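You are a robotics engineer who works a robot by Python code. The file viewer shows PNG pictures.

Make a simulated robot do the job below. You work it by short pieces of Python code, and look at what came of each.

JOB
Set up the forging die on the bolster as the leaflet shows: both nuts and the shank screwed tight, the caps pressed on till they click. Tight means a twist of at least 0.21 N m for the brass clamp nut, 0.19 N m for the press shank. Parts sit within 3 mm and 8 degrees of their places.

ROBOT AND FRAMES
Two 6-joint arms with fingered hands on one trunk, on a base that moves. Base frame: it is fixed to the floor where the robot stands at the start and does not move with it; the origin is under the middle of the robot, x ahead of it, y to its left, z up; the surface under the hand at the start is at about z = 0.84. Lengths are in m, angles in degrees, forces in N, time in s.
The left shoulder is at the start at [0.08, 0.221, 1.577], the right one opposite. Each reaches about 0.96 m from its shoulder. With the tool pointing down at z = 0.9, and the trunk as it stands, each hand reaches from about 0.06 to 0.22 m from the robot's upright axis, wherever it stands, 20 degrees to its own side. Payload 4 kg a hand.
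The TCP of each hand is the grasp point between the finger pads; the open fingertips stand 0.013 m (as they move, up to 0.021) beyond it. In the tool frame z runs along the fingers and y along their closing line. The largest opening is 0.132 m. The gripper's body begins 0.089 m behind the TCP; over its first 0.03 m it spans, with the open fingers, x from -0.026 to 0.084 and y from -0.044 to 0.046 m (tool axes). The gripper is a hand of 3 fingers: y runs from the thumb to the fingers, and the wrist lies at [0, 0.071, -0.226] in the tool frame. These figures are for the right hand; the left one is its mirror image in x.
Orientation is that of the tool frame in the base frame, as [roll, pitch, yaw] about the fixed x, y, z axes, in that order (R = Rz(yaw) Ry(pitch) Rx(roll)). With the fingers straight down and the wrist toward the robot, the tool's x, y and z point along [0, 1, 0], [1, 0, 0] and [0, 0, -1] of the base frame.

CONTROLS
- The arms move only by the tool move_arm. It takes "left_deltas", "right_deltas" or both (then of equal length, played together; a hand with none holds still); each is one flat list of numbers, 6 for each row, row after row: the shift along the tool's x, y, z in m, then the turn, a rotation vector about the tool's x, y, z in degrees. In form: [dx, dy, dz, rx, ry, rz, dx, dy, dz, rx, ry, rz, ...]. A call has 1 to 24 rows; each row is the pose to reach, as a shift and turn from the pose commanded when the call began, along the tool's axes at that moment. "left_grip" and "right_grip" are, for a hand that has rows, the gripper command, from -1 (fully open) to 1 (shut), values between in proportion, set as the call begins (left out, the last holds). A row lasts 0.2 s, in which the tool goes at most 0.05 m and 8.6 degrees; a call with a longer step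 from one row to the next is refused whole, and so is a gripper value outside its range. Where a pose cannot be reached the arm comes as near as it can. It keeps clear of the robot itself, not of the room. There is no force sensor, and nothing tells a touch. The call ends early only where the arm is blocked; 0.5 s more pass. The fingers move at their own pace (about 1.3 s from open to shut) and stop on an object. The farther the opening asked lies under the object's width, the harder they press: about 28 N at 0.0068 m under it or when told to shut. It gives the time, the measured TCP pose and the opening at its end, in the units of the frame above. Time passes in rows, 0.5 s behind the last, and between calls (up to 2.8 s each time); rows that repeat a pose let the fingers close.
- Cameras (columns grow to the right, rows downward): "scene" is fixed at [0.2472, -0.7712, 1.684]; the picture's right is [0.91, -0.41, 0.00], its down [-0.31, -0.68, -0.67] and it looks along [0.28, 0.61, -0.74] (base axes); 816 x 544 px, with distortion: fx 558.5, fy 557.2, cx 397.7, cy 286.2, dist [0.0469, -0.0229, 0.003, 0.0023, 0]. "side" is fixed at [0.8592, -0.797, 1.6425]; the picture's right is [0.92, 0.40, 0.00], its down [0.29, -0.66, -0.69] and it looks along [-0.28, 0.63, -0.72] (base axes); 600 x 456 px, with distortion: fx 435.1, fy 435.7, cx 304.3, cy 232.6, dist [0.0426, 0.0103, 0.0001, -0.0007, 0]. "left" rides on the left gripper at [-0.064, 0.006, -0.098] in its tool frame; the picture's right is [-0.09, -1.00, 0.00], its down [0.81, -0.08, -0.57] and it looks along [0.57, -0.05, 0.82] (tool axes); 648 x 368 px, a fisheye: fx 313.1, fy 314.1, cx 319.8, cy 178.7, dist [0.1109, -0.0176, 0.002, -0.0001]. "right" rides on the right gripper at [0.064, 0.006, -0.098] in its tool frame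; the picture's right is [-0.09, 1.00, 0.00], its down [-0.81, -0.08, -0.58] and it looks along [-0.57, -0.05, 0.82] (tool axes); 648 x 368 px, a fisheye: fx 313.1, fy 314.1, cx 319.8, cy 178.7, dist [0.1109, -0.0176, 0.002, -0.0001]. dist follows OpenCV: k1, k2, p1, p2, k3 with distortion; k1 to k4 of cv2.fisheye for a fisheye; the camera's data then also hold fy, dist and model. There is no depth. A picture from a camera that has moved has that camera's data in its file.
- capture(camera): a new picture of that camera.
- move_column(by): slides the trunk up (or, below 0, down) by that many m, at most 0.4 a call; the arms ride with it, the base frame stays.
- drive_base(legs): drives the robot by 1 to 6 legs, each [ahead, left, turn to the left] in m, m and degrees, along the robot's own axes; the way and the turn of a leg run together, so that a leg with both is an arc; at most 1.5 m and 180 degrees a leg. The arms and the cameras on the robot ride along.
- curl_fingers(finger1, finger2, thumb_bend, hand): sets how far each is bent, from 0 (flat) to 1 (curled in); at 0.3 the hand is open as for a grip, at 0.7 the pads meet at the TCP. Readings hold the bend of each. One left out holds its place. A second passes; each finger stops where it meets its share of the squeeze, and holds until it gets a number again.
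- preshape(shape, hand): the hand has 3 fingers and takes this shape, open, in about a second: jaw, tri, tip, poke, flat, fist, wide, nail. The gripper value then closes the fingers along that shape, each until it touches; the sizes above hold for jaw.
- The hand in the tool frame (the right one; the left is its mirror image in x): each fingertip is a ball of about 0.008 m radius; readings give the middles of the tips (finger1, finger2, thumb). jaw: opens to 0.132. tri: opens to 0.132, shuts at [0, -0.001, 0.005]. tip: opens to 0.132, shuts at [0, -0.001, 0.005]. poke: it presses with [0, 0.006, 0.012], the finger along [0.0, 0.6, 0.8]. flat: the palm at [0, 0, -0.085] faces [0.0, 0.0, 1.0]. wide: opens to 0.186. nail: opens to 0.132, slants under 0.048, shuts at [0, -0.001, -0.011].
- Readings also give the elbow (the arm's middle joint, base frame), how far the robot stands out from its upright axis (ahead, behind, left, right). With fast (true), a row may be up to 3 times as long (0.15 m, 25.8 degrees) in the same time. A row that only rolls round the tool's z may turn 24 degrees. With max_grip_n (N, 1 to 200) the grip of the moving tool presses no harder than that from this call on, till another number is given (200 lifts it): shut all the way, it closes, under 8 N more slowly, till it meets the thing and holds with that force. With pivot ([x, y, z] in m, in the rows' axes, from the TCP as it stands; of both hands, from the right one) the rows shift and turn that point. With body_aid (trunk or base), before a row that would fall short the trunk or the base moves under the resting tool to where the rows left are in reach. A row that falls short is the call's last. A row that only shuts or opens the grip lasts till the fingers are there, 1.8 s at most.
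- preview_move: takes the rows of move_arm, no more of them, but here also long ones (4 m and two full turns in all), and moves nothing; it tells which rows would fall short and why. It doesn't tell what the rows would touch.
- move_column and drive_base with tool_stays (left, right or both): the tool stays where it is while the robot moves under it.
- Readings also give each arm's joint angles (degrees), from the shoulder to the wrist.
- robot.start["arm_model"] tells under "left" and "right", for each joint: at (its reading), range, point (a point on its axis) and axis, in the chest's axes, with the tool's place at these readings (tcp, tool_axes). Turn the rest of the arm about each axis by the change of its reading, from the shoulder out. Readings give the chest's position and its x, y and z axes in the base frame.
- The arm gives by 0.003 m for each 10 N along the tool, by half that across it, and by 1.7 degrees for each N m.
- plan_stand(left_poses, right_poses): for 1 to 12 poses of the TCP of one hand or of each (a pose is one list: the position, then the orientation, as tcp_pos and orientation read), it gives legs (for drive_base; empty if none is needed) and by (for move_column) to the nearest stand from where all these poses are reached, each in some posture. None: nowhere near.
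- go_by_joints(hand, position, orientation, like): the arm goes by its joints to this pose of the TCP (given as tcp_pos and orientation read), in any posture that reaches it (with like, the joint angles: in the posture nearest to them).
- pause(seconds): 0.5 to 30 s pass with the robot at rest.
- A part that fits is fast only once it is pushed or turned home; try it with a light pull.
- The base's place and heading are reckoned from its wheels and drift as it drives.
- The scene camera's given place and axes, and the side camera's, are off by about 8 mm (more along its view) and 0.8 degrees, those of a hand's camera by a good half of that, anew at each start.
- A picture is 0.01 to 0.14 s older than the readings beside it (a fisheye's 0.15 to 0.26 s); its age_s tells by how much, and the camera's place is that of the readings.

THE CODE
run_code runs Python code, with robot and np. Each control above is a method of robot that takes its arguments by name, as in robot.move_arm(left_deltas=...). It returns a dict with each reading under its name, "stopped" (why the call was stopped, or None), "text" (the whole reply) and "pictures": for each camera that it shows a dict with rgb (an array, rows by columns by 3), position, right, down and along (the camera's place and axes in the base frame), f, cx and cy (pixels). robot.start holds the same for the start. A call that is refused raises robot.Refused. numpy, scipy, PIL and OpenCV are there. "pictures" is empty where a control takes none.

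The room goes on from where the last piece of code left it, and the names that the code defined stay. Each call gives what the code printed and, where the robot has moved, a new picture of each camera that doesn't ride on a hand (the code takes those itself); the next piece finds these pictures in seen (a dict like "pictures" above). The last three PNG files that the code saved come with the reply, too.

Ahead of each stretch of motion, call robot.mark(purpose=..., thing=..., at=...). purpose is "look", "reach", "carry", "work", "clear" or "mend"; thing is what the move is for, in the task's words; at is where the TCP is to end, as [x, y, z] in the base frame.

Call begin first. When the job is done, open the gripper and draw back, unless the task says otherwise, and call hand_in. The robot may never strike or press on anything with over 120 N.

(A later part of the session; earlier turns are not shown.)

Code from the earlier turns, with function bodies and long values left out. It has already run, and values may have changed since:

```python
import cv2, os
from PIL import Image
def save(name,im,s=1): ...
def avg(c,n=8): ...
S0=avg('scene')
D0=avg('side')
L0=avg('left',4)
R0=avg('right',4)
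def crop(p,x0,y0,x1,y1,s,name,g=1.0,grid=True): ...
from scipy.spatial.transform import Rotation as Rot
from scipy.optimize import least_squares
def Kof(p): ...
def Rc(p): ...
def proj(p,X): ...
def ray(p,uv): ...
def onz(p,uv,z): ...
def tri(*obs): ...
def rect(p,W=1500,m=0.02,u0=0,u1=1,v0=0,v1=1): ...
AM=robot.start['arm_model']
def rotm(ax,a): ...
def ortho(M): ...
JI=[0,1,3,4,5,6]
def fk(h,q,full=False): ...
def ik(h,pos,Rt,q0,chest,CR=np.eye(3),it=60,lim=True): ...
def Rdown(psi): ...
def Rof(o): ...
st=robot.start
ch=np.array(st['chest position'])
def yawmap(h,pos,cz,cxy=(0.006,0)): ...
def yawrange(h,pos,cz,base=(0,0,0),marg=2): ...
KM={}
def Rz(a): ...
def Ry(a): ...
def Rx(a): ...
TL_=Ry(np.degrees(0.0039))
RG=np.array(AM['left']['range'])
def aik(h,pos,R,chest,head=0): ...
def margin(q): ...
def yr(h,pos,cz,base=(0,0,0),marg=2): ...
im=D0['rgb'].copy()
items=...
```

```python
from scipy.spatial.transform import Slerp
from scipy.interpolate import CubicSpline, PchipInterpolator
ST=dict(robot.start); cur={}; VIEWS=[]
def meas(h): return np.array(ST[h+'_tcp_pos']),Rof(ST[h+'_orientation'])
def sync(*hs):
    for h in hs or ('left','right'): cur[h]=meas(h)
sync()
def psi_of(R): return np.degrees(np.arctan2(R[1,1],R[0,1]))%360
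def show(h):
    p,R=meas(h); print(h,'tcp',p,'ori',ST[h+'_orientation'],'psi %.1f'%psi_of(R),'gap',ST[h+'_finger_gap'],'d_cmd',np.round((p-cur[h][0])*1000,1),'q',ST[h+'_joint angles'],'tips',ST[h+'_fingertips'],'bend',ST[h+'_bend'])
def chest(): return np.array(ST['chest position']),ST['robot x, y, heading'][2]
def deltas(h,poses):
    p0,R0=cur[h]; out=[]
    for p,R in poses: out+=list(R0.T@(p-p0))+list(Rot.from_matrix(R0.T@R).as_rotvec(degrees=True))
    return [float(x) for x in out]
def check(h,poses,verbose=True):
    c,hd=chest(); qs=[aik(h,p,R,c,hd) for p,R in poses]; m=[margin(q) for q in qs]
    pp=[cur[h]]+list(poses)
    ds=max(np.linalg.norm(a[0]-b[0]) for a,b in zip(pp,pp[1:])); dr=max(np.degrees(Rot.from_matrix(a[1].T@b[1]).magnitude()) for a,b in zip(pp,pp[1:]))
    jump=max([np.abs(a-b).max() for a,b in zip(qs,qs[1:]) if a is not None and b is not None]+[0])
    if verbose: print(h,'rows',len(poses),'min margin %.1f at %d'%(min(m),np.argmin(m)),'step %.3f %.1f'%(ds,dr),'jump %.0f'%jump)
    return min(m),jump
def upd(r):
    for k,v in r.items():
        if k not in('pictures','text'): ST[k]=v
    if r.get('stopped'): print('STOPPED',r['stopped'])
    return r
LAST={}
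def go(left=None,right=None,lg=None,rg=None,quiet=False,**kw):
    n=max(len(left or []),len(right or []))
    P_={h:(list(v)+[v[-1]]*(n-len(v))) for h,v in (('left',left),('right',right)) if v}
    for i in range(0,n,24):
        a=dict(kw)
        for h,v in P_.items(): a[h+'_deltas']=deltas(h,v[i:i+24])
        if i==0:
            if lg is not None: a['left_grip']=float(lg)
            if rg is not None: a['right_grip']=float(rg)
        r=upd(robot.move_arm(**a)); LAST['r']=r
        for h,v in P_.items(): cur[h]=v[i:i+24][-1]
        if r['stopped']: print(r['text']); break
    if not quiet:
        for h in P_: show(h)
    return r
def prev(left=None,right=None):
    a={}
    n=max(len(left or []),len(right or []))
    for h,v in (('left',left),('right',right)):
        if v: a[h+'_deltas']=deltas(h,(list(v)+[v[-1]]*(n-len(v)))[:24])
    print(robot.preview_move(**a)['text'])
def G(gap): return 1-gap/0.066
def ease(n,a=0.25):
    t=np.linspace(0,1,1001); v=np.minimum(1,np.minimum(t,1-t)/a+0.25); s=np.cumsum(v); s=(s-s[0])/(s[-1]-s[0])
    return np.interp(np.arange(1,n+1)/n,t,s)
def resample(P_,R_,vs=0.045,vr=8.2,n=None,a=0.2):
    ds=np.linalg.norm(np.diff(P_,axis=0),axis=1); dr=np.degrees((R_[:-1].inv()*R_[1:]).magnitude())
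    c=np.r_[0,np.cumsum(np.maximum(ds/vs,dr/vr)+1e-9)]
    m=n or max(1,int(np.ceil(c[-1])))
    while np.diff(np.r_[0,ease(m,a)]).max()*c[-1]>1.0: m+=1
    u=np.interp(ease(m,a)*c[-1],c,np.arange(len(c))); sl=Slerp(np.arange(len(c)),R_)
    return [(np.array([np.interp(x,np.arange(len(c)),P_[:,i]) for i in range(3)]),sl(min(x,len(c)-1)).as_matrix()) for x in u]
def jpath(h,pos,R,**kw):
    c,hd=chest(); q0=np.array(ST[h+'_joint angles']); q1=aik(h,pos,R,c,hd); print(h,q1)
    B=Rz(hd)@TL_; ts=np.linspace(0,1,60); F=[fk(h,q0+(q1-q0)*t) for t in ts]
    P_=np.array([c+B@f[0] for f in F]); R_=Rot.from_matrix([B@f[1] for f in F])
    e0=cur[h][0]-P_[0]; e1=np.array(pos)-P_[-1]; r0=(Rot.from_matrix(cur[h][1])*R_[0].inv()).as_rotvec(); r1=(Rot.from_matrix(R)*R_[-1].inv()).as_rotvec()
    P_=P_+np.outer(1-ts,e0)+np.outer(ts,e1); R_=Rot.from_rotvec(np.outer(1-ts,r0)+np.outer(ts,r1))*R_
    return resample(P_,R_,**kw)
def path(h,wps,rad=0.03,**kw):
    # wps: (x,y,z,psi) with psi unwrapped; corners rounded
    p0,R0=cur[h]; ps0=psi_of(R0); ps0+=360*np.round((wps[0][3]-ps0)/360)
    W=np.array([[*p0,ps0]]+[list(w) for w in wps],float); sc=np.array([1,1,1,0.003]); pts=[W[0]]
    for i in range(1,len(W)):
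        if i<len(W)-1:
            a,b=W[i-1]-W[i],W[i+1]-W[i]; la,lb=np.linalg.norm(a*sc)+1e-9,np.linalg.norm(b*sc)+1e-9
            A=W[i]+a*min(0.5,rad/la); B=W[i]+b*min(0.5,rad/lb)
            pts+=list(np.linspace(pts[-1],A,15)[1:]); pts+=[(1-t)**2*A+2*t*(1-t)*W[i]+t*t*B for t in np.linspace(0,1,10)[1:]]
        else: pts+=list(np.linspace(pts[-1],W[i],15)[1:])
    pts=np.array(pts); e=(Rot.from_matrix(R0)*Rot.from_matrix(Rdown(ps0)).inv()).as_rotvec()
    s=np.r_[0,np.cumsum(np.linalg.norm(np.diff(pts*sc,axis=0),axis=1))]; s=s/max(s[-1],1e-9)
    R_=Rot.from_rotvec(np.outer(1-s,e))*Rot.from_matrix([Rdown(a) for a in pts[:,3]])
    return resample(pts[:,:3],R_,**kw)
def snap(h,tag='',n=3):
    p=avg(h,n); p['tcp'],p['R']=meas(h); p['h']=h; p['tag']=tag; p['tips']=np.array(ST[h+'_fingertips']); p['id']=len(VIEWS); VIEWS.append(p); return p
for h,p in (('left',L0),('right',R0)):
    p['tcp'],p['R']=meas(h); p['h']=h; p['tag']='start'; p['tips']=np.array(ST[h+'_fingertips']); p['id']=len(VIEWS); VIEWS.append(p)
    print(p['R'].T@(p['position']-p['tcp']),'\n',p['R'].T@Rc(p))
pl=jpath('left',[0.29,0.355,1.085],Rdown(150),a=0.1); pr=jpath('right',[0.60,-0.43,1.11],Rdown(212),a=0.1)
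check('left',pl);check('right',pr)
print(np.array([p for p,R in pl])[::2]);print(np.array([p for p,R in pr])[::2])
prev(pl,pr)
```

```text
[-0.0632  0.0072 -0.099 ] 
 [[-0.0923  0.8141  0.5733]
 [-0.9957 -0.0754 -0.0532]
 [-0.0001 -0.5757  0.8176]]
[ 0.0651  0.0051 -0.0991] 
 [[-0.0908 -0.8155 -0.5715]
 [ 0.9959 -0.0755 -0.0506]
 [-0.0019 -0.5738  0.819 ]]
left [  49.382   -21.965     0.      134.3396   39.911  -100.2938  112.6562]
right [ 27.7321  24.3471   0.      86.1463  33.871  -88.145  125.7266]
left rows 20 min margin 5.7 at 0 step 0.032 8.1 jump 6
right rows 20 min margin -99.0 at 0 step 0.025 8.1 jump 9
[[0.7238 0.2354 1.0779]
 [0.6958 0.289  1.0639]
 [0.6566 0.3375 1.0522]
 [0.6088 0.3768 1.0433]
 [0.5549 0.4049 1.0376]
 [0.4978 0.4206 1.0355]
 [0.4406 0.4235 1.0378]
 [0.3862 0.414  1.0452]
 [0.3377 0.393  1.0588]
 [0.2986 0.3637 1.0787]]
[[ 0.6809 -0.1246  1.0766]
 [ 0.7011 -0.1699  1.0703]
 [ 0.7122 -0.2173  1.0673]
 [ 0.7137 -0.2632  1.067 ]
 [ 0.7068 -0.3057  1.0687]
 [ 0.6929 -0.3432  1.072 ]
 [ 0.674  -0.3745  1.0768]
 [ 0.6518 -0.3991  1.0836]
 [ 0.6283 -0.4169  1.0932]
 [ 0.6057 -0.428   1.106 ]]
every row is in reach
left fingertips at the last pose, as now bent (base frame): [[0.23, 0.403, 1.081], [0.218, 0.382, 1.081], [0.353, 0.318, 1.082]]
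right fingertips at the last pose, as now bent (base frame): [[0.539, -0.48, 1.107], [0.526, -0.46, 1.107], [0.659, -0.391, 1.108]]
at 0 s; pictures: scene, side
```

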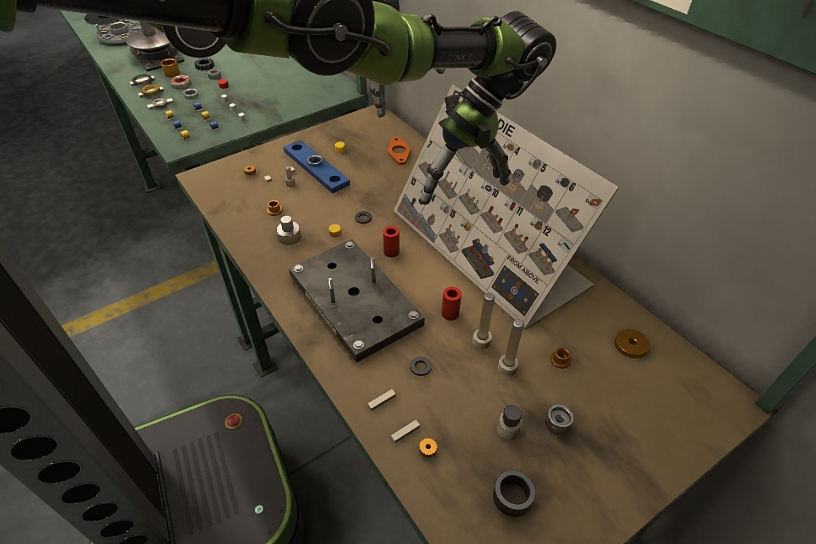

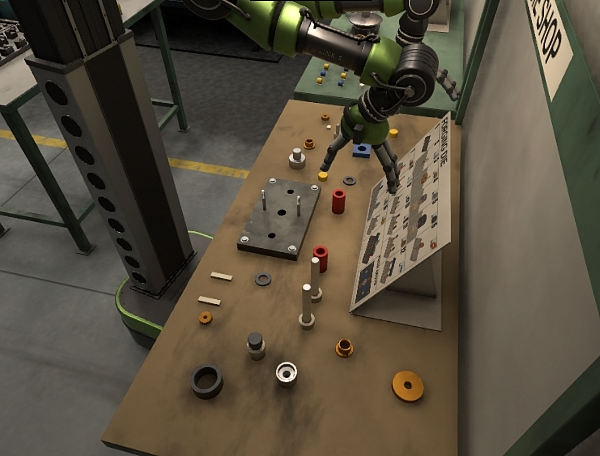

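```python
robot.mark(purpose="reach",thing="ejector pin (left hand) and brass pad (right hand)",at=[0.47,0.355,0.98])
go(pl,pr,lg=G(0.06),rg=G(0.095))
a=snap('left','pre');b=snap('right','pre'); S1=avg('scene');D1=avg('side')
for p in (a,b): print(p['R'].T@(p['position']-p['tcp']),'\n',p['R'].T@Rc(p))
print(ST['chest position'],ST['robot x, y, heading'],ST['left_elbow'],ST['right_elbow'])
save('l.png',a['rgb'],2);save('r.png',b['rgb'],2);save('a.png',rect(S1))
```

```text
left tcp [0.2878 0.3541 1.0863] ori [-179.8, -0.1, -120.1] psi 149.9 gap 0.0598 d_cmd [-2.2 -0.9  1.3] q [49.9, -22.2, 0.0, 134.9, 40.5, -101.0, 112.3] tips [[-0.0119, 0.0378, 0.0053], [0.0117, 0.0385, 0.0047], [0.0003, -0.0383, 0.0042]] bend [0.52, 0.52, 0.52]
right tcp [ 0.594  -0.4322  1.111 ] ori [180.0, 0.1, -57.6] psi 212.4 gap 0.0938 d_cmd [-6.  -2.2  1. ] q [28.7, 23.5, 0.0, 88.0, 34.2, -89.5, 125.5] tips [[0.012, 0.0548, 0.0047], [-0.0113, 0.055, 0.0046], [0.0002, -0.0569, 0.0044]] bend [0.41, 0.41, 0.41]
[-0.0669  0.0056 -0.0978] 
 [[-0.0939  0.8134  0.5741]
 [-0.9956 -0.0776 -0.0529]
 [ 0.0015 -0.5765  0.8171]]
[ 0.0638  0.0051 -0.0978] 
 [[-0.095  -0.8143 -0.5726]
 [ 0.9955 -0.0783 -0.0539]
 [-0.0009 -0.5751  0.8181]]
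[0.0026, -0.0012, 1.577] [0.0031, -0.0009, -0.3] [0.0107, 0.1381, 1.2148] [0.2416, -0.3101, 1.2508]
at 5 s; pictures: scene, side, l.png, r.png, a.png
```

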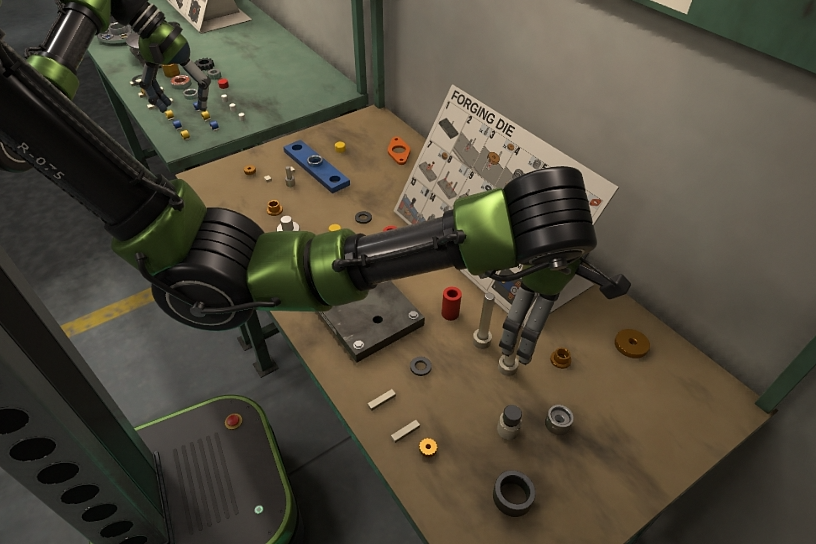

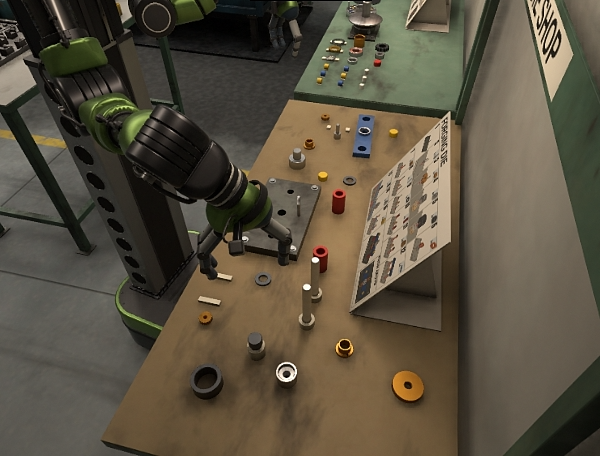

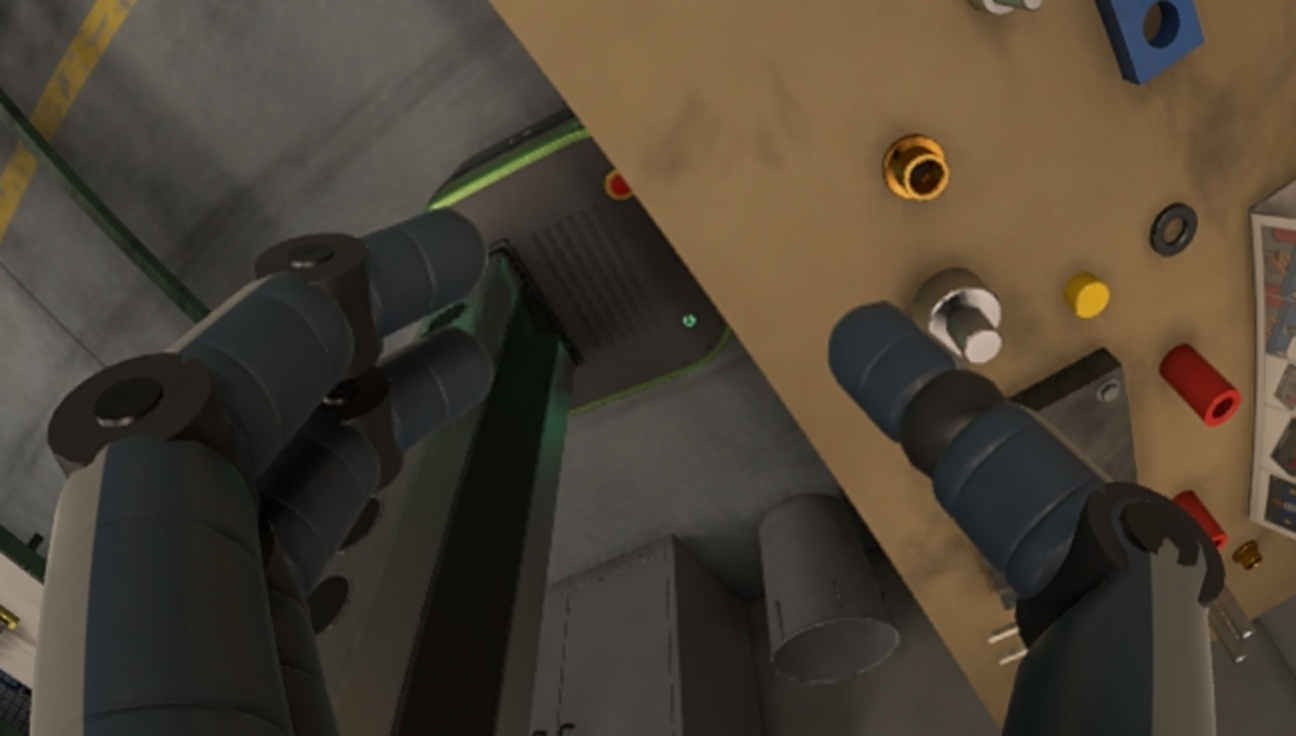

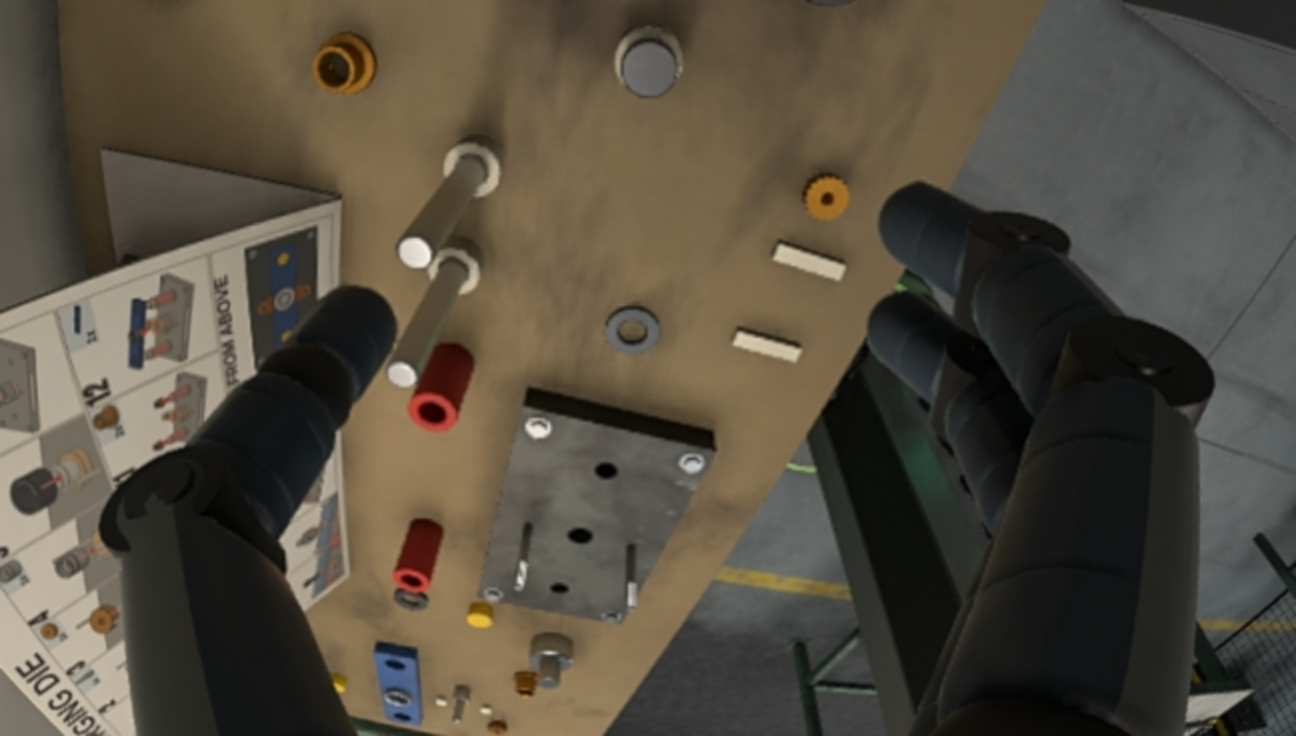

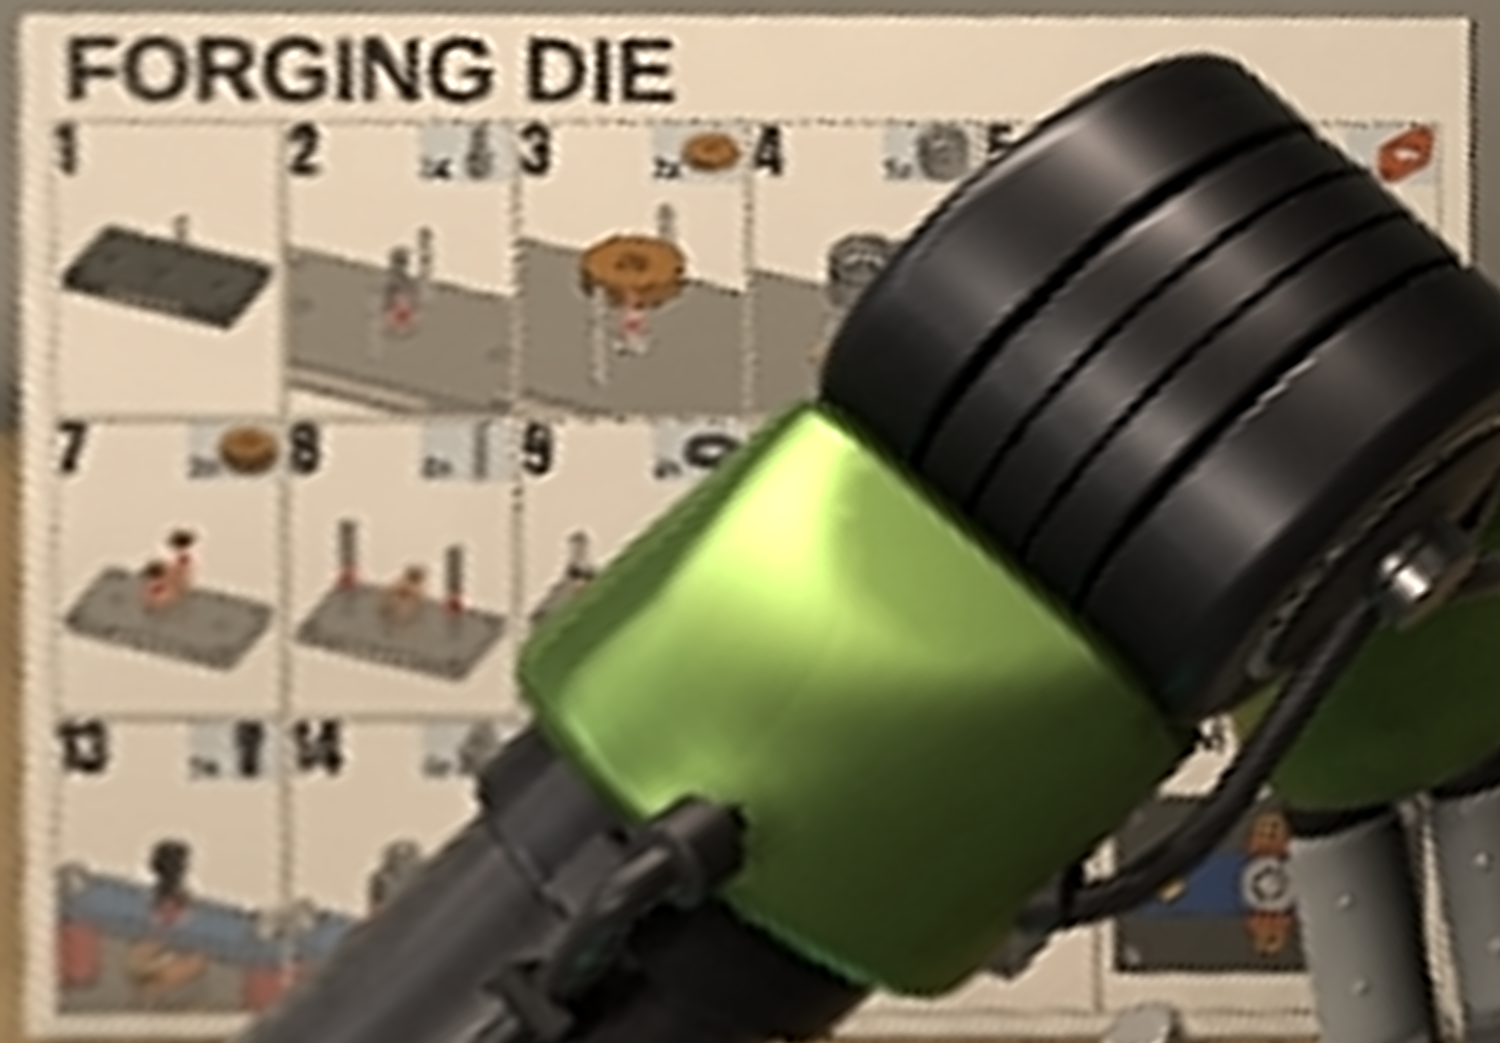

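```python
r=upd(robot.drive_base(legs=[[0.18,0,0]])); print(r['text']); sync()
a=snap('left','drv');b=snap('right','drv')
if not r['stopped']:
    r=upd(robot.move_column(by=-0.12)); print(r['text']); sync()
    a=snap('left','col');b=snap('right','col'); S2=avg('scene');D2=avg('side')
for p in VIEWS: print(p['h'],p['R'].T@(p['position']-p['tcp']),Rot.from_matrix(p['R'].T@Rc(p)).as_euler('xyz',degrees=True))
save('l.png',a['rgb'],2);save('r.png',b['rgb'],2)
```

```text
clock: 7.6
left_tcp_pos: [0.4695, 0.3548, 1.0857]
left_orientation: [179.8, 0.0, -120.1]
left_finger_gap: 0.0598
left_shape: jaw
left_bend: [0.52, 0.52, 0.52]
left_fingertips: [[-0.0119, 0.0378, 0.0053], [0.0117, 0.0385, 0.0047], [0.0003, -0.0383, 0.0042]]
left_joint angles: [49.8, -22.1, 0.0, 134.9, 40.2, -101.0, 112.3]
left_elbow: [0.1925, 0.1366, 1.2155]
right_tcp_pos: [0.7781, -0.4326, 1.112]
right_orientation: [-179.9, 0.0, -57.6]
right_finger_gap: 0.0938
right_shape: jaw
right_bend: [0.41, 0.41, 0.41]
right_fingertips: [[0.012, 0.0548, 0.0047], [-0.0113, 0.055, 0.0046], [0.0002, -0.0569, 0.0044]]
right_joint angles: [28.6, 23.6, 0.0, 88.0, 34.3, -89.3, 125.6]
right_elbow: [0.4239, -0.3116, 1.2477]
trunk travel left (down, up): [-0.829, 0.011]
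robot x, y, heading: [0.1828, -0.0, -0.0]
stands out: [0.669, 0.29, 0.456, 0.532]
chest position: [0.1848, -0.0023, 1.5771]
chest axes: [[1.0, -0.0005, -0.0034], [0.0005, 1.0, 0.0005], [0.0034, -0.0005, 1.0]]
clock: 9.5
left_tcp_pos: [0.4683, 0.3535, 0.9668]
left_orientation: [179.9, 0.0, -120.1]
left_finger_gap: 0.0598
left_shape: jaw
left_bend: [0.52, 0.52, 0.52]
left_fingertips: [[-0.0119, 0.0378, 0.0053], [0.0117, 0.0385, 0.0047], [0.0003, -0.0383, 0.0042]]
left_joint angles: [49.8, -22.1, 0.0, 135.0, 40.2, -101.1, 112.4]
left_elbow: [0.1891, 0.1393, 1.0932]
right_tcp_pos: [0.776, -0.4331, 0.9927]
right_orientation: [-179.7, 0.0, -57.9]
right_finger_gap: 0.0938
right_shape: jaw
right_bend: [0.41, 0.41, 0.41]
right_fingertips: [[0.012, 0.0548, 0.0047], [-0.0113, 0.055, 0.0046], [0.0002, -0.0569, 0.0044]]
right_joint angles: [28.7, 23.6, 0.0, 88.1, 34.4, -89.4, 125.6]
right_elbow: [0.4234, -0.3108, 1.1282]
trunk travel left (down, up): [-0.709, 0.131]
robot x, y, heading: [0.1827, -0.0, -0.0]
stands out: [0.668, 0.29, 0.455, 0.532]
chest position: [0.1835, -0.0019, 1.4564]
chest axes: [[1.0, -0.0006, -0.002], [0.0006, 1.0, 0.0006], [0.002, -0.0006, 1.0]]
left [-0.0632  0.0072 -0.099 ] [-35.1515   0.004  -95.2945]
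right [ 0.0651  0.0051 -0.0991] [-35.0137   0.1077  95.2107]
left [-0.0669  0.0056 -0.0978] [-35.2064  -0.0847 -95.3884]
right [ 0.0638  0.0051 -0.0978] [-35.1074   0.0522  95.4522]
left [-0.0657  0.0052 -0.0994] [-35.1976   0.0407 -95.2577]
right [ 0.0643  0.005  -0.0975] [-35.2323  -0.0145  95.4491]
left [-0.0655  0.0052 -0.0975] [-34.9873   0.0404 -95.2695]
right [ 0.0645  0.0052 -0.0988] [-35.0289   0.0864  95.2273]
at 9 s; pictures: scene, side, l.png, r.png
```

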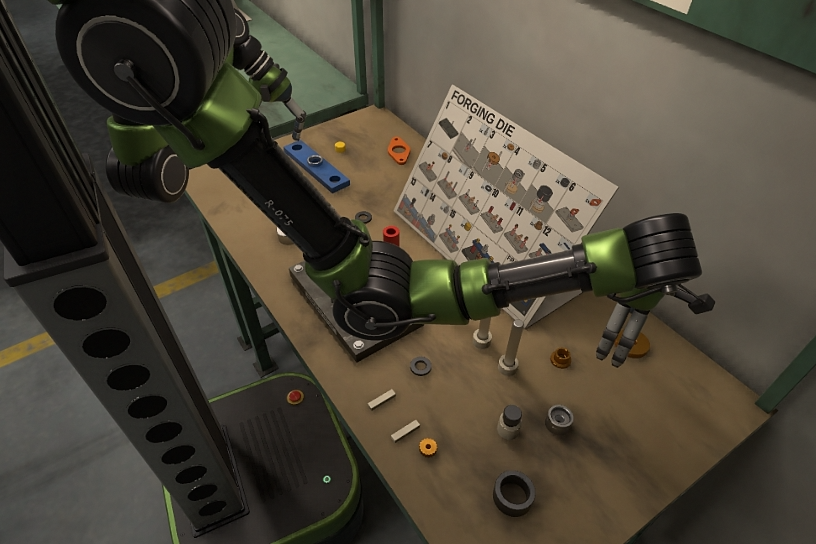

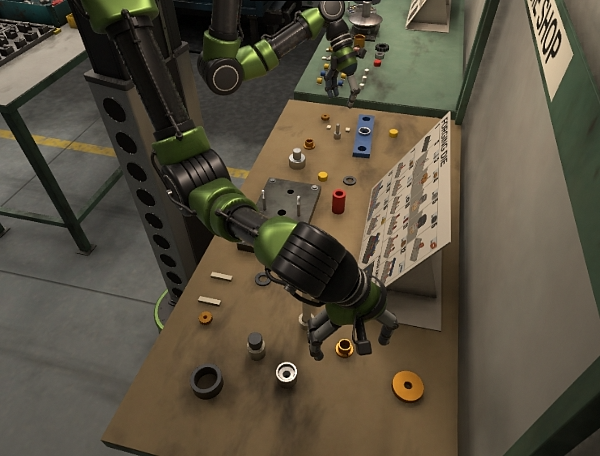

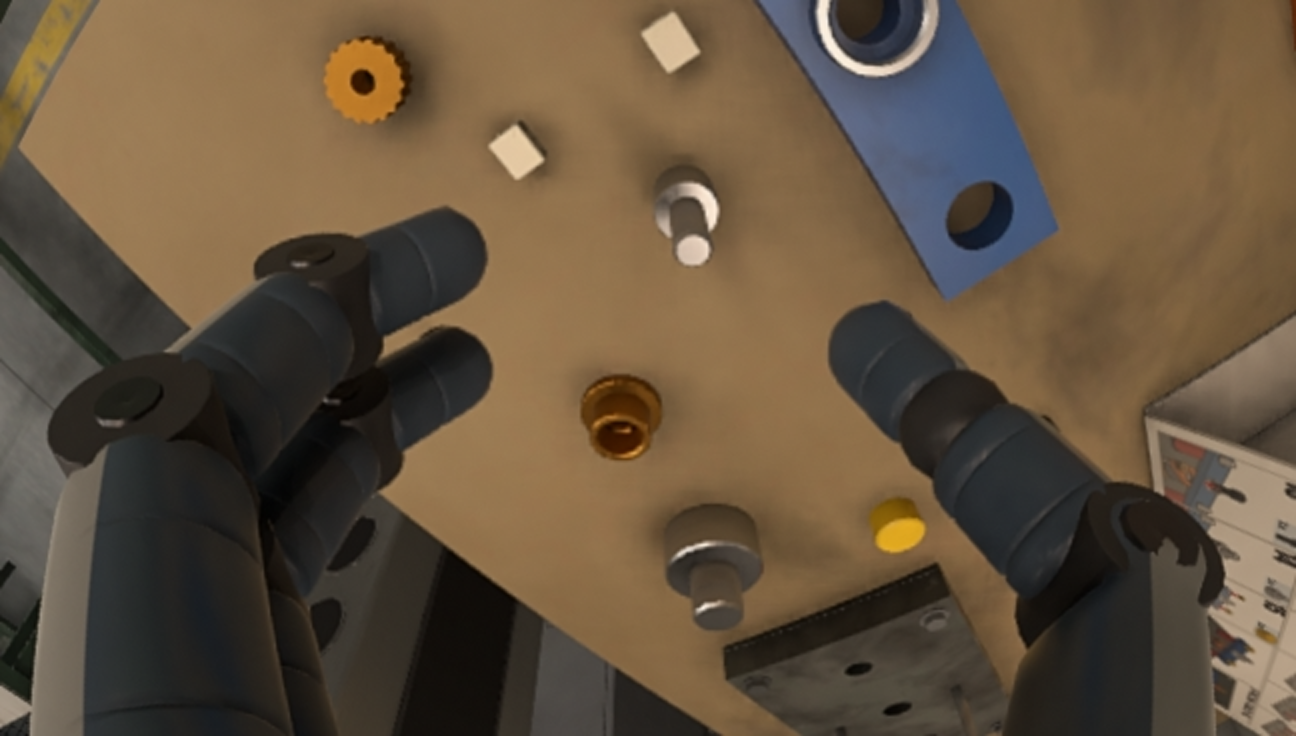

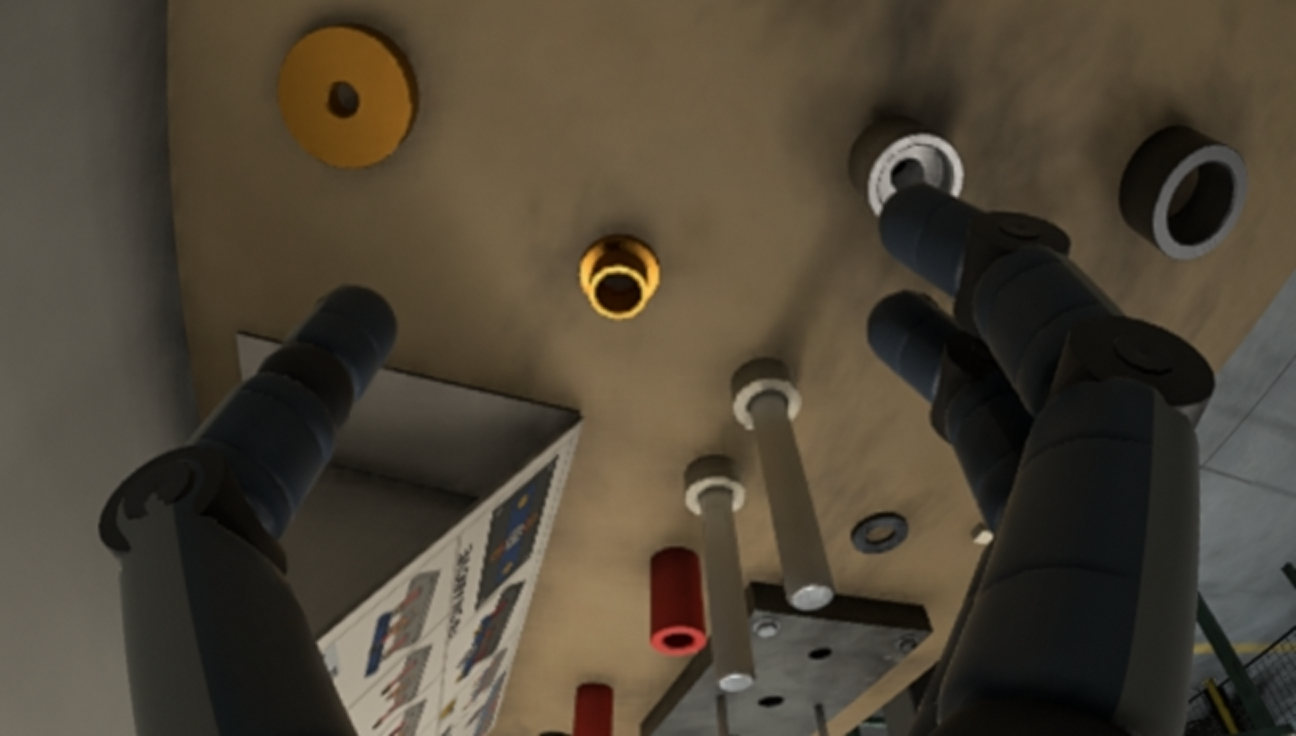

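```python
for p in VIEWS[2:]: print(p['h'],p['tag'],p['position'],p['tcp'],Rot.from_matrix(Rc(p)).as_euler('xyz',degrees=True))
from scipy.ndimage import map_coordinates
def circ(c,r,n=72,ax=None):
    t=np.linspace(0,2*np.pi,n,endpoint=False); X=np.c_[np.cos(t),np.sin(t),0*t]*r
    if ax is not None: X=X@ax.T
    return np.array(c)+X
def imf(p):
    if 'g' not in p:
        f=p.get('f32',p['rgb'].astype(np.float32)); p['g']=f.astype(np.float32)
    return p['g']
def samp(im,q):
    sh=q.shape[:-1]; q=q.reshape(-1,2)
    return np.stack([map_coordinates(im[...,k],[q[:,1],q[:,0]],order=1,mode='nearest') for k in range(3)],-1).reshape(*sh,3)
def edges(p,c,r,search=6,w=1.5,n=64,ax=None,thr=6,keep=None,scale=True):
    im=imf(p); X=circ(c,r,n,ax); q=proj(p,X); m=q.mean(0)
    t=np.roll(q,-1,0)-np.roll(q,1,0); N=np.c_[t[:,1],-t[:,0]]; N/=np.linalg.norm(N,axis=1)[:,None]
    H,W=im.shape[:2]; ok=(q[:,0]>2)&(q[:,0]<W-3)&(q[:,1]>2)&(q[:,1]<H-3)
    if keep is not None: ok&=keep(X,q)
    if ok.sum()<n*0.25: return None
    if search>0:
        g=np.arange(-search,search+.01,0.5); sh=np.stack(np.meshgrid(g,g),-1).reshape(-1,1,2); best=(-1,None)
        for s in ([0.94,0.97,1,1.03,1.06] if scale else [1]):
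            qq=(m+(q-m)*s)[None]+sh
            d=np.linalg.norm(samp(im,qq[:,ok]+0.7*N[ok])-samp(im,qq[:,ok]-0.7*N[ok]),axis=-1); sc=np.sqrt(d).mean(1)
            if sc.max()>best[0]: best=(sc.max(),qq[sc.argmax()])
        q=best[1]
    s=np.arange(-w,w+.01,0.1); Q=q[:,None]+s[None,:,None]*N[:,None]
    d=np.linalg.norm(samp(im,Q+0.7*N[:,None])-samp(im,Q-0.7*N[:,None]),axis=-1)
    k=d.argmax(1); mx=d.max(1); ok&=(k>0)&(k<len(s)-1)&(mx>thr)
    wt=np.maximum(d-0.75*mx[:,None],0); so=(wt*s).sum(1)/np.maximum(wt.sum(1),1e-9)
    return (q+so[:,None]*N)[ok]
def draw(p,cs,s=2,box=None,pts=None,name=None,g=0.75):
    x0,y0,x1,y1=box or (0,0,p['rgb'].shape[1],p['rgb'].shape[0]); x0=max(x0,0);y0=max(y0,0)
    im=crop(p,x0,y0,x1,y1,s,None,g,grid=box is not None)
    for c in cs:
        q=proj(p,c if isinstance(c,np.ndarray) and c.ndim==2 else circ(c[0],c[1],40,c[2] if len(c)>2 else None))
        for a in (q-[x0,y0]+.5)*s-.5:
            if np.abs(a).max()<1e4: cv2.circle(im,(int(round(a[0])),int(round(a[1]))),0 if s<3 else 1,(0,255,0),-1)
    if pts is not None:
        for a in (pts-[x0,y0]+.5)*s-.5: cv2.circle(im,(int(round(a[0])),int(round(a[1]))),0 if s<3 else 1,(255,0,255),-1)
    if name: Image.fromarray(im).save(name)
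    return im
V=VIEWS
def T(*obs): 
    X,e=tri(*[(V[i] if isinstance(i,int) else i,np.array(uv)/(2 if isinstance(i,int) else 1)-(0.25 if isinstance(i,int) else 0)) for i,uv in obs]); print(X,e); return X
T((6,(692,250)),(0,(1283,538)));T((6,(363,82)),(0,(1275,631)));T((6,(979,215)),(0,(1153,361)));T((6,(619,437)),(2,(927,177)));T((6,(898,531)),(2,(1092,299)));T((6,(717,613)),(2,(982,347)))
T((7,(619,291)),(3,(335,70)),(1,(781,449)));T((7,(811,596)),(3,(414,251)),(1,(642,557)));T((7,(735,682)),(3,(402,373)),(1,(606,473)));T((7,(678,640)),(3,(432,412)),(1,(551,259)));T((7,(820,653)),(3,(605,470)),(1,(312,215)));T((7,(770,702)),(3,(580,535)),(1,(242,73)));T((7,(880,533)),(3,(632,330)),(1,(428,351)))
save('a.png',np.vstack([crop(V[4],0,0,648,368,2,None),crop(V[5],0,0,648,368,2,None)]))
```

```text
left pre [0.3163 0.4151 1.184 ] [0.2878 0.3541 1.0863] [144.6752  -0.1051 -24.7114]
right pre [ 0.624  -0.4889  1.2087] [ 0.594  -0.4322  1.111 ] [ 144.7931   -0.0617 -153.0521]
left drv [0.4983 0.4141 1.1851] [0.4695 0.3548 1.0857] [144.8207   0.1584 -24.8423]
right drv [ 0.8082 -0.4896  1.2095] [ 0.7781 -0.4326  1.112 ] [ 144.7582    0.1141 -153.0492]
left col [0.4968 0.4127 1.0643] [0.4683 0.3535 0.9668] [145.0219   0.0592 -24.8304]
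right col [ 0.8054 -0.4908  1.0915] [ 0.776  -0.4331  0.9927] [ 144.9437    0.2124 -153.1273]
[0.4697 0.3296 0.8996] [array([-8.3, 14.5]), array([-9.8, -1.1])]
[0.3924 0.4155 0.8635] [array([-6.9, 13.9]), array([-7.9, -1.5])]
[0.567  0.2868 0.8672] [array([-7.6, 11. ]), array([-9.6,  2. ])]
[0.4147 0.2564 0.8699] [array([0.1, 0.2]), array([-0.1, -0.1])]
[0.5142 0.1275 0.8637] [array([1. , 0.9]), array([-0.8, -0.6])]
[0.4189 0.1543 0.898 ] [array([0.9, 1. ]), array([-0.8, -0.7])]
[ 0.7541 -0.3661  0.8514] [array([-0.5,  1.5]), array([ 2.1, -0.6]), array([1.4, 0.1])]
[ 0.6572 -0.3388  0.9592] [array([-0.7,  0.6]), array([4.2, 1.4]), array([3.2, 0.3])]
[ 0.6454 -0.2685  0.9595] [array([-0. ,  0.3]), array([2.9, 1.3]), array([ 3.3, -0. ])]
[ 0.6246 -0.1842  0.8896] [array([-0. ,  0.7]), array([2.4, 0.7]), array([ 3.5, -0.3])]
[ 0.4817 -0.1557  0.8543] [array([-0.5,  0.9]), array([2.2, 0.9]), array([ 3.3, -0.7])]
[ 0.4669 -0.069   0.8541] [array([-0. ,  0.4]), array([1.6, 1.3]), array([ 3.8, -0.7])]
[ 0.5153 -0.2712  0.8314] [array([-0.8,  0.8]), array([2.5, 0.8]), array([ 2.5, -0.3])]
at 9 s; pictures: a.png
```

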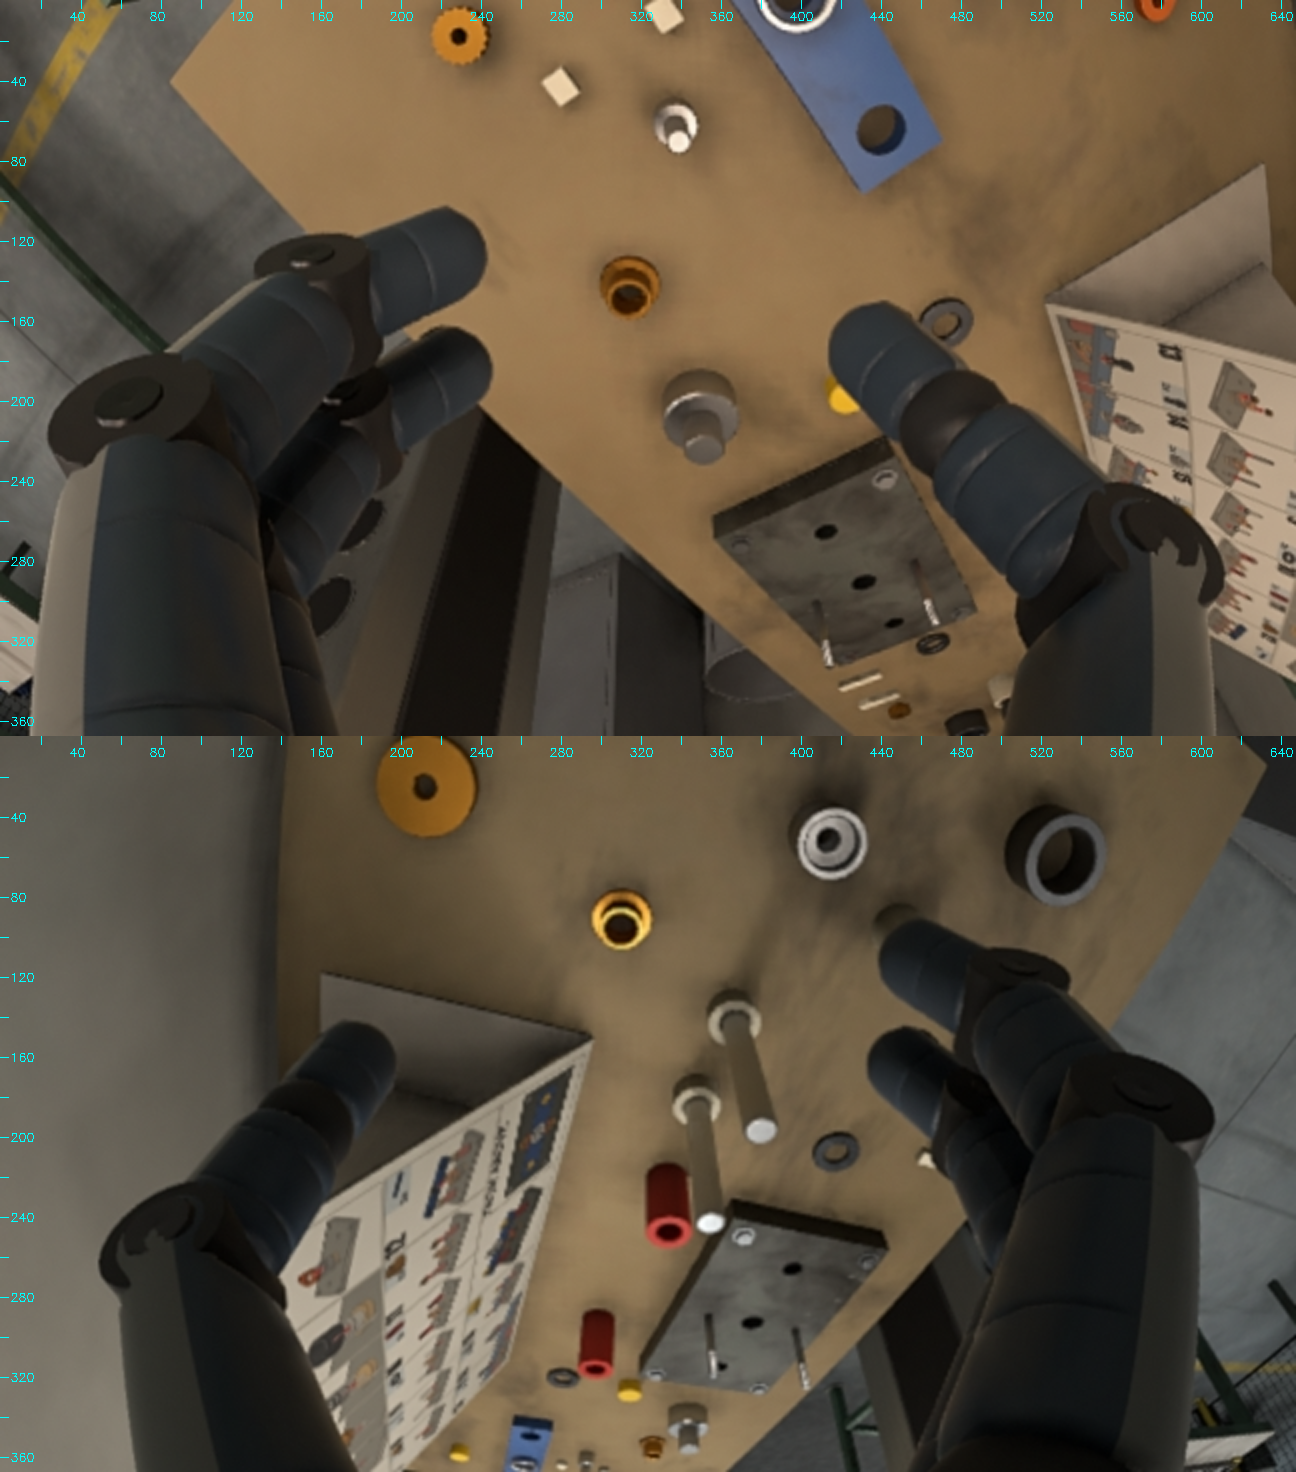

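```python
clicks={0:dict(ej=(1283,538),nutL=(1275,631),plh=(1153,361),cap2=(944,503),washL=(1248,53),orC=(769,322)),
2:dict(bushL=(927,177),shank=(982,347),cap1=(1092,299),washL=(1174,229),sprL=(1222,408),plh=(1160,24),b4=(1108,392)),
4:dict(ej=(679,141),nutL=(459,36),plh=(881,129),bushL=(629,296),shank=(705,446),washL=(946,323),holeL=(826,532),holeC=(864,582),holeR=(894,622),b4=(884,479),b3=(741,545),washR=(932,643),blk=(561,87)),
6:dict(ej=(692,250),nutL=(363,82),plh=(979,215),bushL=(619,437),shank=(717,613),cap1=(898,531),holeL=(859,668),holeC=(897,709),blk=(516,151),b4=(934,620)),
1:dict(sprR=(551,259),pil1=(606,473),pil2=(642,557),holeR=(312,215),holeC=(242,73),washR=(428,351),bushR=(781,449),nutR=(411,508),ring=(534,602),b1=(256,285),b2=(422,234),stud1=(105,144),stud2=(244,67),die=(679,549)),
3:dict(bushR=(335,70),punch=(649,69),pil2=(414,251),pil1=(402,373),sprR=(432,412),sprL=(412,579),nutR=(827,198),washR=(632,330),holeR=(605,470),holeC=(580,535),holeL=(560,588),b2=(538,427),b1=(691,463),cap1=(481,619)),
5:dict(disk=(425,50),die=(832,108),ring=(1065,123),bushR=(621,191),pil2=(761,394),pil1=(711,487),sprR=(669,495),sprL=(596,633),washR=(836,416),holeR=(792,532),holeC=(752,586),b2=(743,501),b1=(868,527)),
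7:dict(disk=(343,97),die=(916,177),ring=(1199,202),bushR=(619,291),pil2=(811,596),pil1=(735,682),sprR=(678,640),washR=(880,533),holeR=(820,653),holeC=(770,702),b2=(766,629))}
fx={'disk':((632.5,340.5),(407,384.5)),'ring':((514.5,489),(205.5,378)),'die':((560,415.5),(286,371)),'punch':((512,413.5),(254.5,338.5)),
'nutR':((427.5,446),(204.7,316.5)),'pil1':((489,295.8),(314.5,259.5)),'pil2':((517.5,322.7),(306,286.5)),'sprR':((451.5,293),(320,250.3)),'washR':((420,364.7),(262.3,277.7)),'bushR':((562.7,353),(344.3,343.5)),
'holeR':((377,318.7),(271,234)),'b1':((357.7,343.8),(243.7,238.3)),'b2':((412.5,314.2),(291.2,247.5)),
'shank':((285.5,218.5),(296.3,149.7)),'bushL':((272.7,203),(308.7,140.3)),'nutL':((248.7,168),(324.5,115.8)),'blk':((267,177),(328,126)),'ej':((287.5,167),(337.3,124)),
'cap1':((334,227.8),(322,174)),'cap2':((339.5,143.7),(393,130.7)),'washL':((363,216),(349,179.3)),'sprL':((390.3,230.7),(338.3,192.8)),'plh':((334.3,178),(361.3,147.8)),
'holeL':((331.3,265),(289.8,191)),'holeC':((353.2,290.7),(281,211.8)),'stud1':((329.5,278),(262.3,190)),'stud2':((372,258.3),(297.8,196)),'b3':((298,267.3),(271.8,180)),'b4':((349,244),(313.7,187)),'orC':((398.3,148.7),None)}
NOM={}
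for h in ('left','right'):
    vs=[p for p in VIEWS if p['h']==h]
    NOM[h]=(np.mean([p['R'].T@(p['position']-p['tcp']) for p in vs],0),Rot.from_matrix([p['R'].T@Rc(p) for p in vs]).mean().as_matrix())
def prep(p):
    if 'pos0' in p: return
    p['pos0']=p['position'].copy(); p['Rc0']=Rc(p)
    if 'h' in p:
        t,R=NOM[p['h']]; R2=p['Rc0']@R.T; p['Rm']=Rot.from_matrix([R2,p['R']]).mean().as_matrix(); p['tm']=(p['tcp']+p['pos0']-p['Rm']@t)/2
for p in VIEWS+[S0,D0]: prep(p)
def rv(v): return Rot.from_rotvec(v).as_matrix()
def setcam(p,pos,R): p['position']=pos; p['right'],p['down'],p['along']=R.T
names=list(fx); X0=np.array([tri((S0,fx[k][0]),(D0,fx[k][1]))[0] if fx[k][1] else [0.767,0.375,0.84] for k in names])
def unpack(x):
    he={'left':x[0:6],'right':x[6:12]}
    for p,d in ((S0,x[12:18]),(D0,x[18:24])): setcam(p,p['pos0']+d[:3],rv(d[3:])@p['Rc0'])
    b=x[24:27]
    for i,p in enumerate(VIEWS[:8]):
        d=x[27+6*i:33+6*i]; t=p['tm']+d[:3]; R=rv(d[3:])@p['Rm']
        if i<4: B=rv([0,0,b[2]]); t=B@t+[b[0],b[1],0]; R=B@R
        e=he[p['h']]; setcam(p,t+R@(NOM[p['h']][0]+e[:3]),R@rv(e[3:])@NOM[p['h']][1])
    return x[75:].reshape(-1,3)
def res(x):
    X=unpack(x); r=[]
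    for i,d in clicks.items(): r+=list(((proj(VIEWS[i],X[[names.index(k) for k in d]])-(np.array(list(d.values()))/2-0.25))/0.5).ravel())
    r+=list(((proj(S0,X)-np.array([fx[k][0] for k in names]))/0.3).ravel()); r+=list(((proj(D0,X[:-1])-np.array([fx[k][1] for k in names[:-1]]))/0.3).ravel())
    sg=np.r_[[.02]*3,[.05]*3,[.02]*3,[.05]*3,[.008]*3,[.014]*3,[.008]*3,[.014]*3,.003,.003,.005,([.0005]*3+[.0013]*3)*8]
    return np.r_[r,x[:75]/sg]
s=least_squares(res,np.r_[np.zeros(75),X0.ravel()],x_scale=0.001,loss='soft_l1'); X=unpack(s.x); xs=s.x
print(s.cost,np.std(res(s.x)))
for i in range(4): print(xs[6*i:6*i+3]*1000,np.degrees(xs[6*i+3:6*i+6]))
print(xs[24:27]); print(np.round(xs[27:75].reshape(-1,6)*[1000,1000,1000,57,57,57],2))
PT=dict(zip(names,X))
for k in names: print(k,PT[k])
```

```text
67.29369508017258 0.7510534642561214
[7.8485 1.6042 0.3964] [-0.6888 -0.1743  0.2801]
[-4.2952  2.0681 -9.826 ] [ 0.166  -0.3393 -0.0389]
[ 5.9537  2.4055 -0.455 ] [ 0.2179  0.3253 -0.5368]
[ 1.1647 -6.3256  3.0284] [0.1215 0.1419 0.109 ]
[ 0.003  -0.0008 -0.0021]
[[ 0.    0.09 -0.16  0.   -0.01  0.01]
 [-0.03 -0.09 -0.21 -0.    0.02  0.01]
 [-0.09  0.22 -0.06  0.02 -0.02 -0.01]
 [ 0.18 -0.25  0.07 -0.01 -0.03 -0.02]
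 [-0.54 -0.54 -0.34  0.02  0.03  0.  ]
 [-3.   -0.36 -0.41 -0.04  0.03 -0.05]
 [ 0.87  0.31  1.82 -0.04 -0.01  0.  ]
 [ 0.48  0.84  1.02  0.03  0.01  0.08]]
disk [ 0.8871 -0.3918  0.8606]
ring [ 0.5414 -0.5373  0.8739]
die [ 0.6728 -0.467   0.8747]
punch [ 0.5943 -0.4421  0.8995]
nutR [ 0.46   -0.4194  0.8612]
pil1 [ 0.6466 -0.2713  0.9757]
pil2 [ 0.6582 -0.3401  0.9752]
sprR [ 0.6261 -0.1888  0.908 ]
washR [ 0.5196 -0.2738  0.8523]
bushR [ 0.7524 -0.3664  0.8706]
holeR [ 0.4864 -0.1612  0.8742]
b1 [ 0.4315 -0.1997  0.876 ]
b2 [ 0.5502 -0.1807  0.8766]
shank [0.4116 0.1533 0.9   ]
bushL [0.4073 0.2524 0.8707]
nutL [0.3934 0.4174 0.8622]
blk [0.4253 0.3714 0.8564]
ej [0.4708 0.3309 0.8988]
cap1 [0.5056 0.123  0.8624]
cap2 [0.6307 0.4164 0.8652]
washL [0.5819 0.1426 0.8524]
sprL [0.5935 0.0157 0.9074]
plh [0.5681 0.2869 0.8646]
holeL [0.4581 0.0062 0.8744]
holeC [ 0.4723 -0.0771  0.8742]
stud1 [ 0.4272 -0.0852  0.9386]
stud2 [ 0.5175 -0.0701  0.9378]
b3 [0.3941 0.0249 0.8782]
b4 [0.5119 0.0459 0.8764]
orC [0.7654 0.3481 0.8526]
at 9 s; pictures: none, as the robot has not moved
```

```python
def sphere(p,c,r,n=48):
    v=c-p['position']; d=np.linalg.norm(v); v=v/d; a=np.cross(v,p['right']); a/=np.linalg.norm(a); b=np.cross(v,a)
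    return circ(c-v*r*r/d,r*np.sqrt(1-r*r/d/d),n,np.array([a,b,v]).T)
def tool_of(p):
    e=HE[p['h']]; R=Rc(p)@(rv(e[3:])@NOM[p['h']][1]).T; return p['position']-R@(NOM[p['h']][0]+e[:3]),R
HE={'left':xs[0:6].copy(),'right':xs[6:12].copy()}
rows=[]
for i in (0,6,1,7):
    p=VIEWS[i]; t,R=tool_of(p); row=[]
    for k in range(3):
        c=t+R@p['tips'][k]; q=proj(p,c)[0].astype(int)
        row.append(draw(p,[sphere(p,c,0.008)],5,(q[0]-40,q[1]-35,q[0]+40,q[1]+35),g=0.55))
    rows.append(np.hstack(row))
save('a.png',np.vstack(rows))
```

```text
at 9 s; pictures: a.png
```

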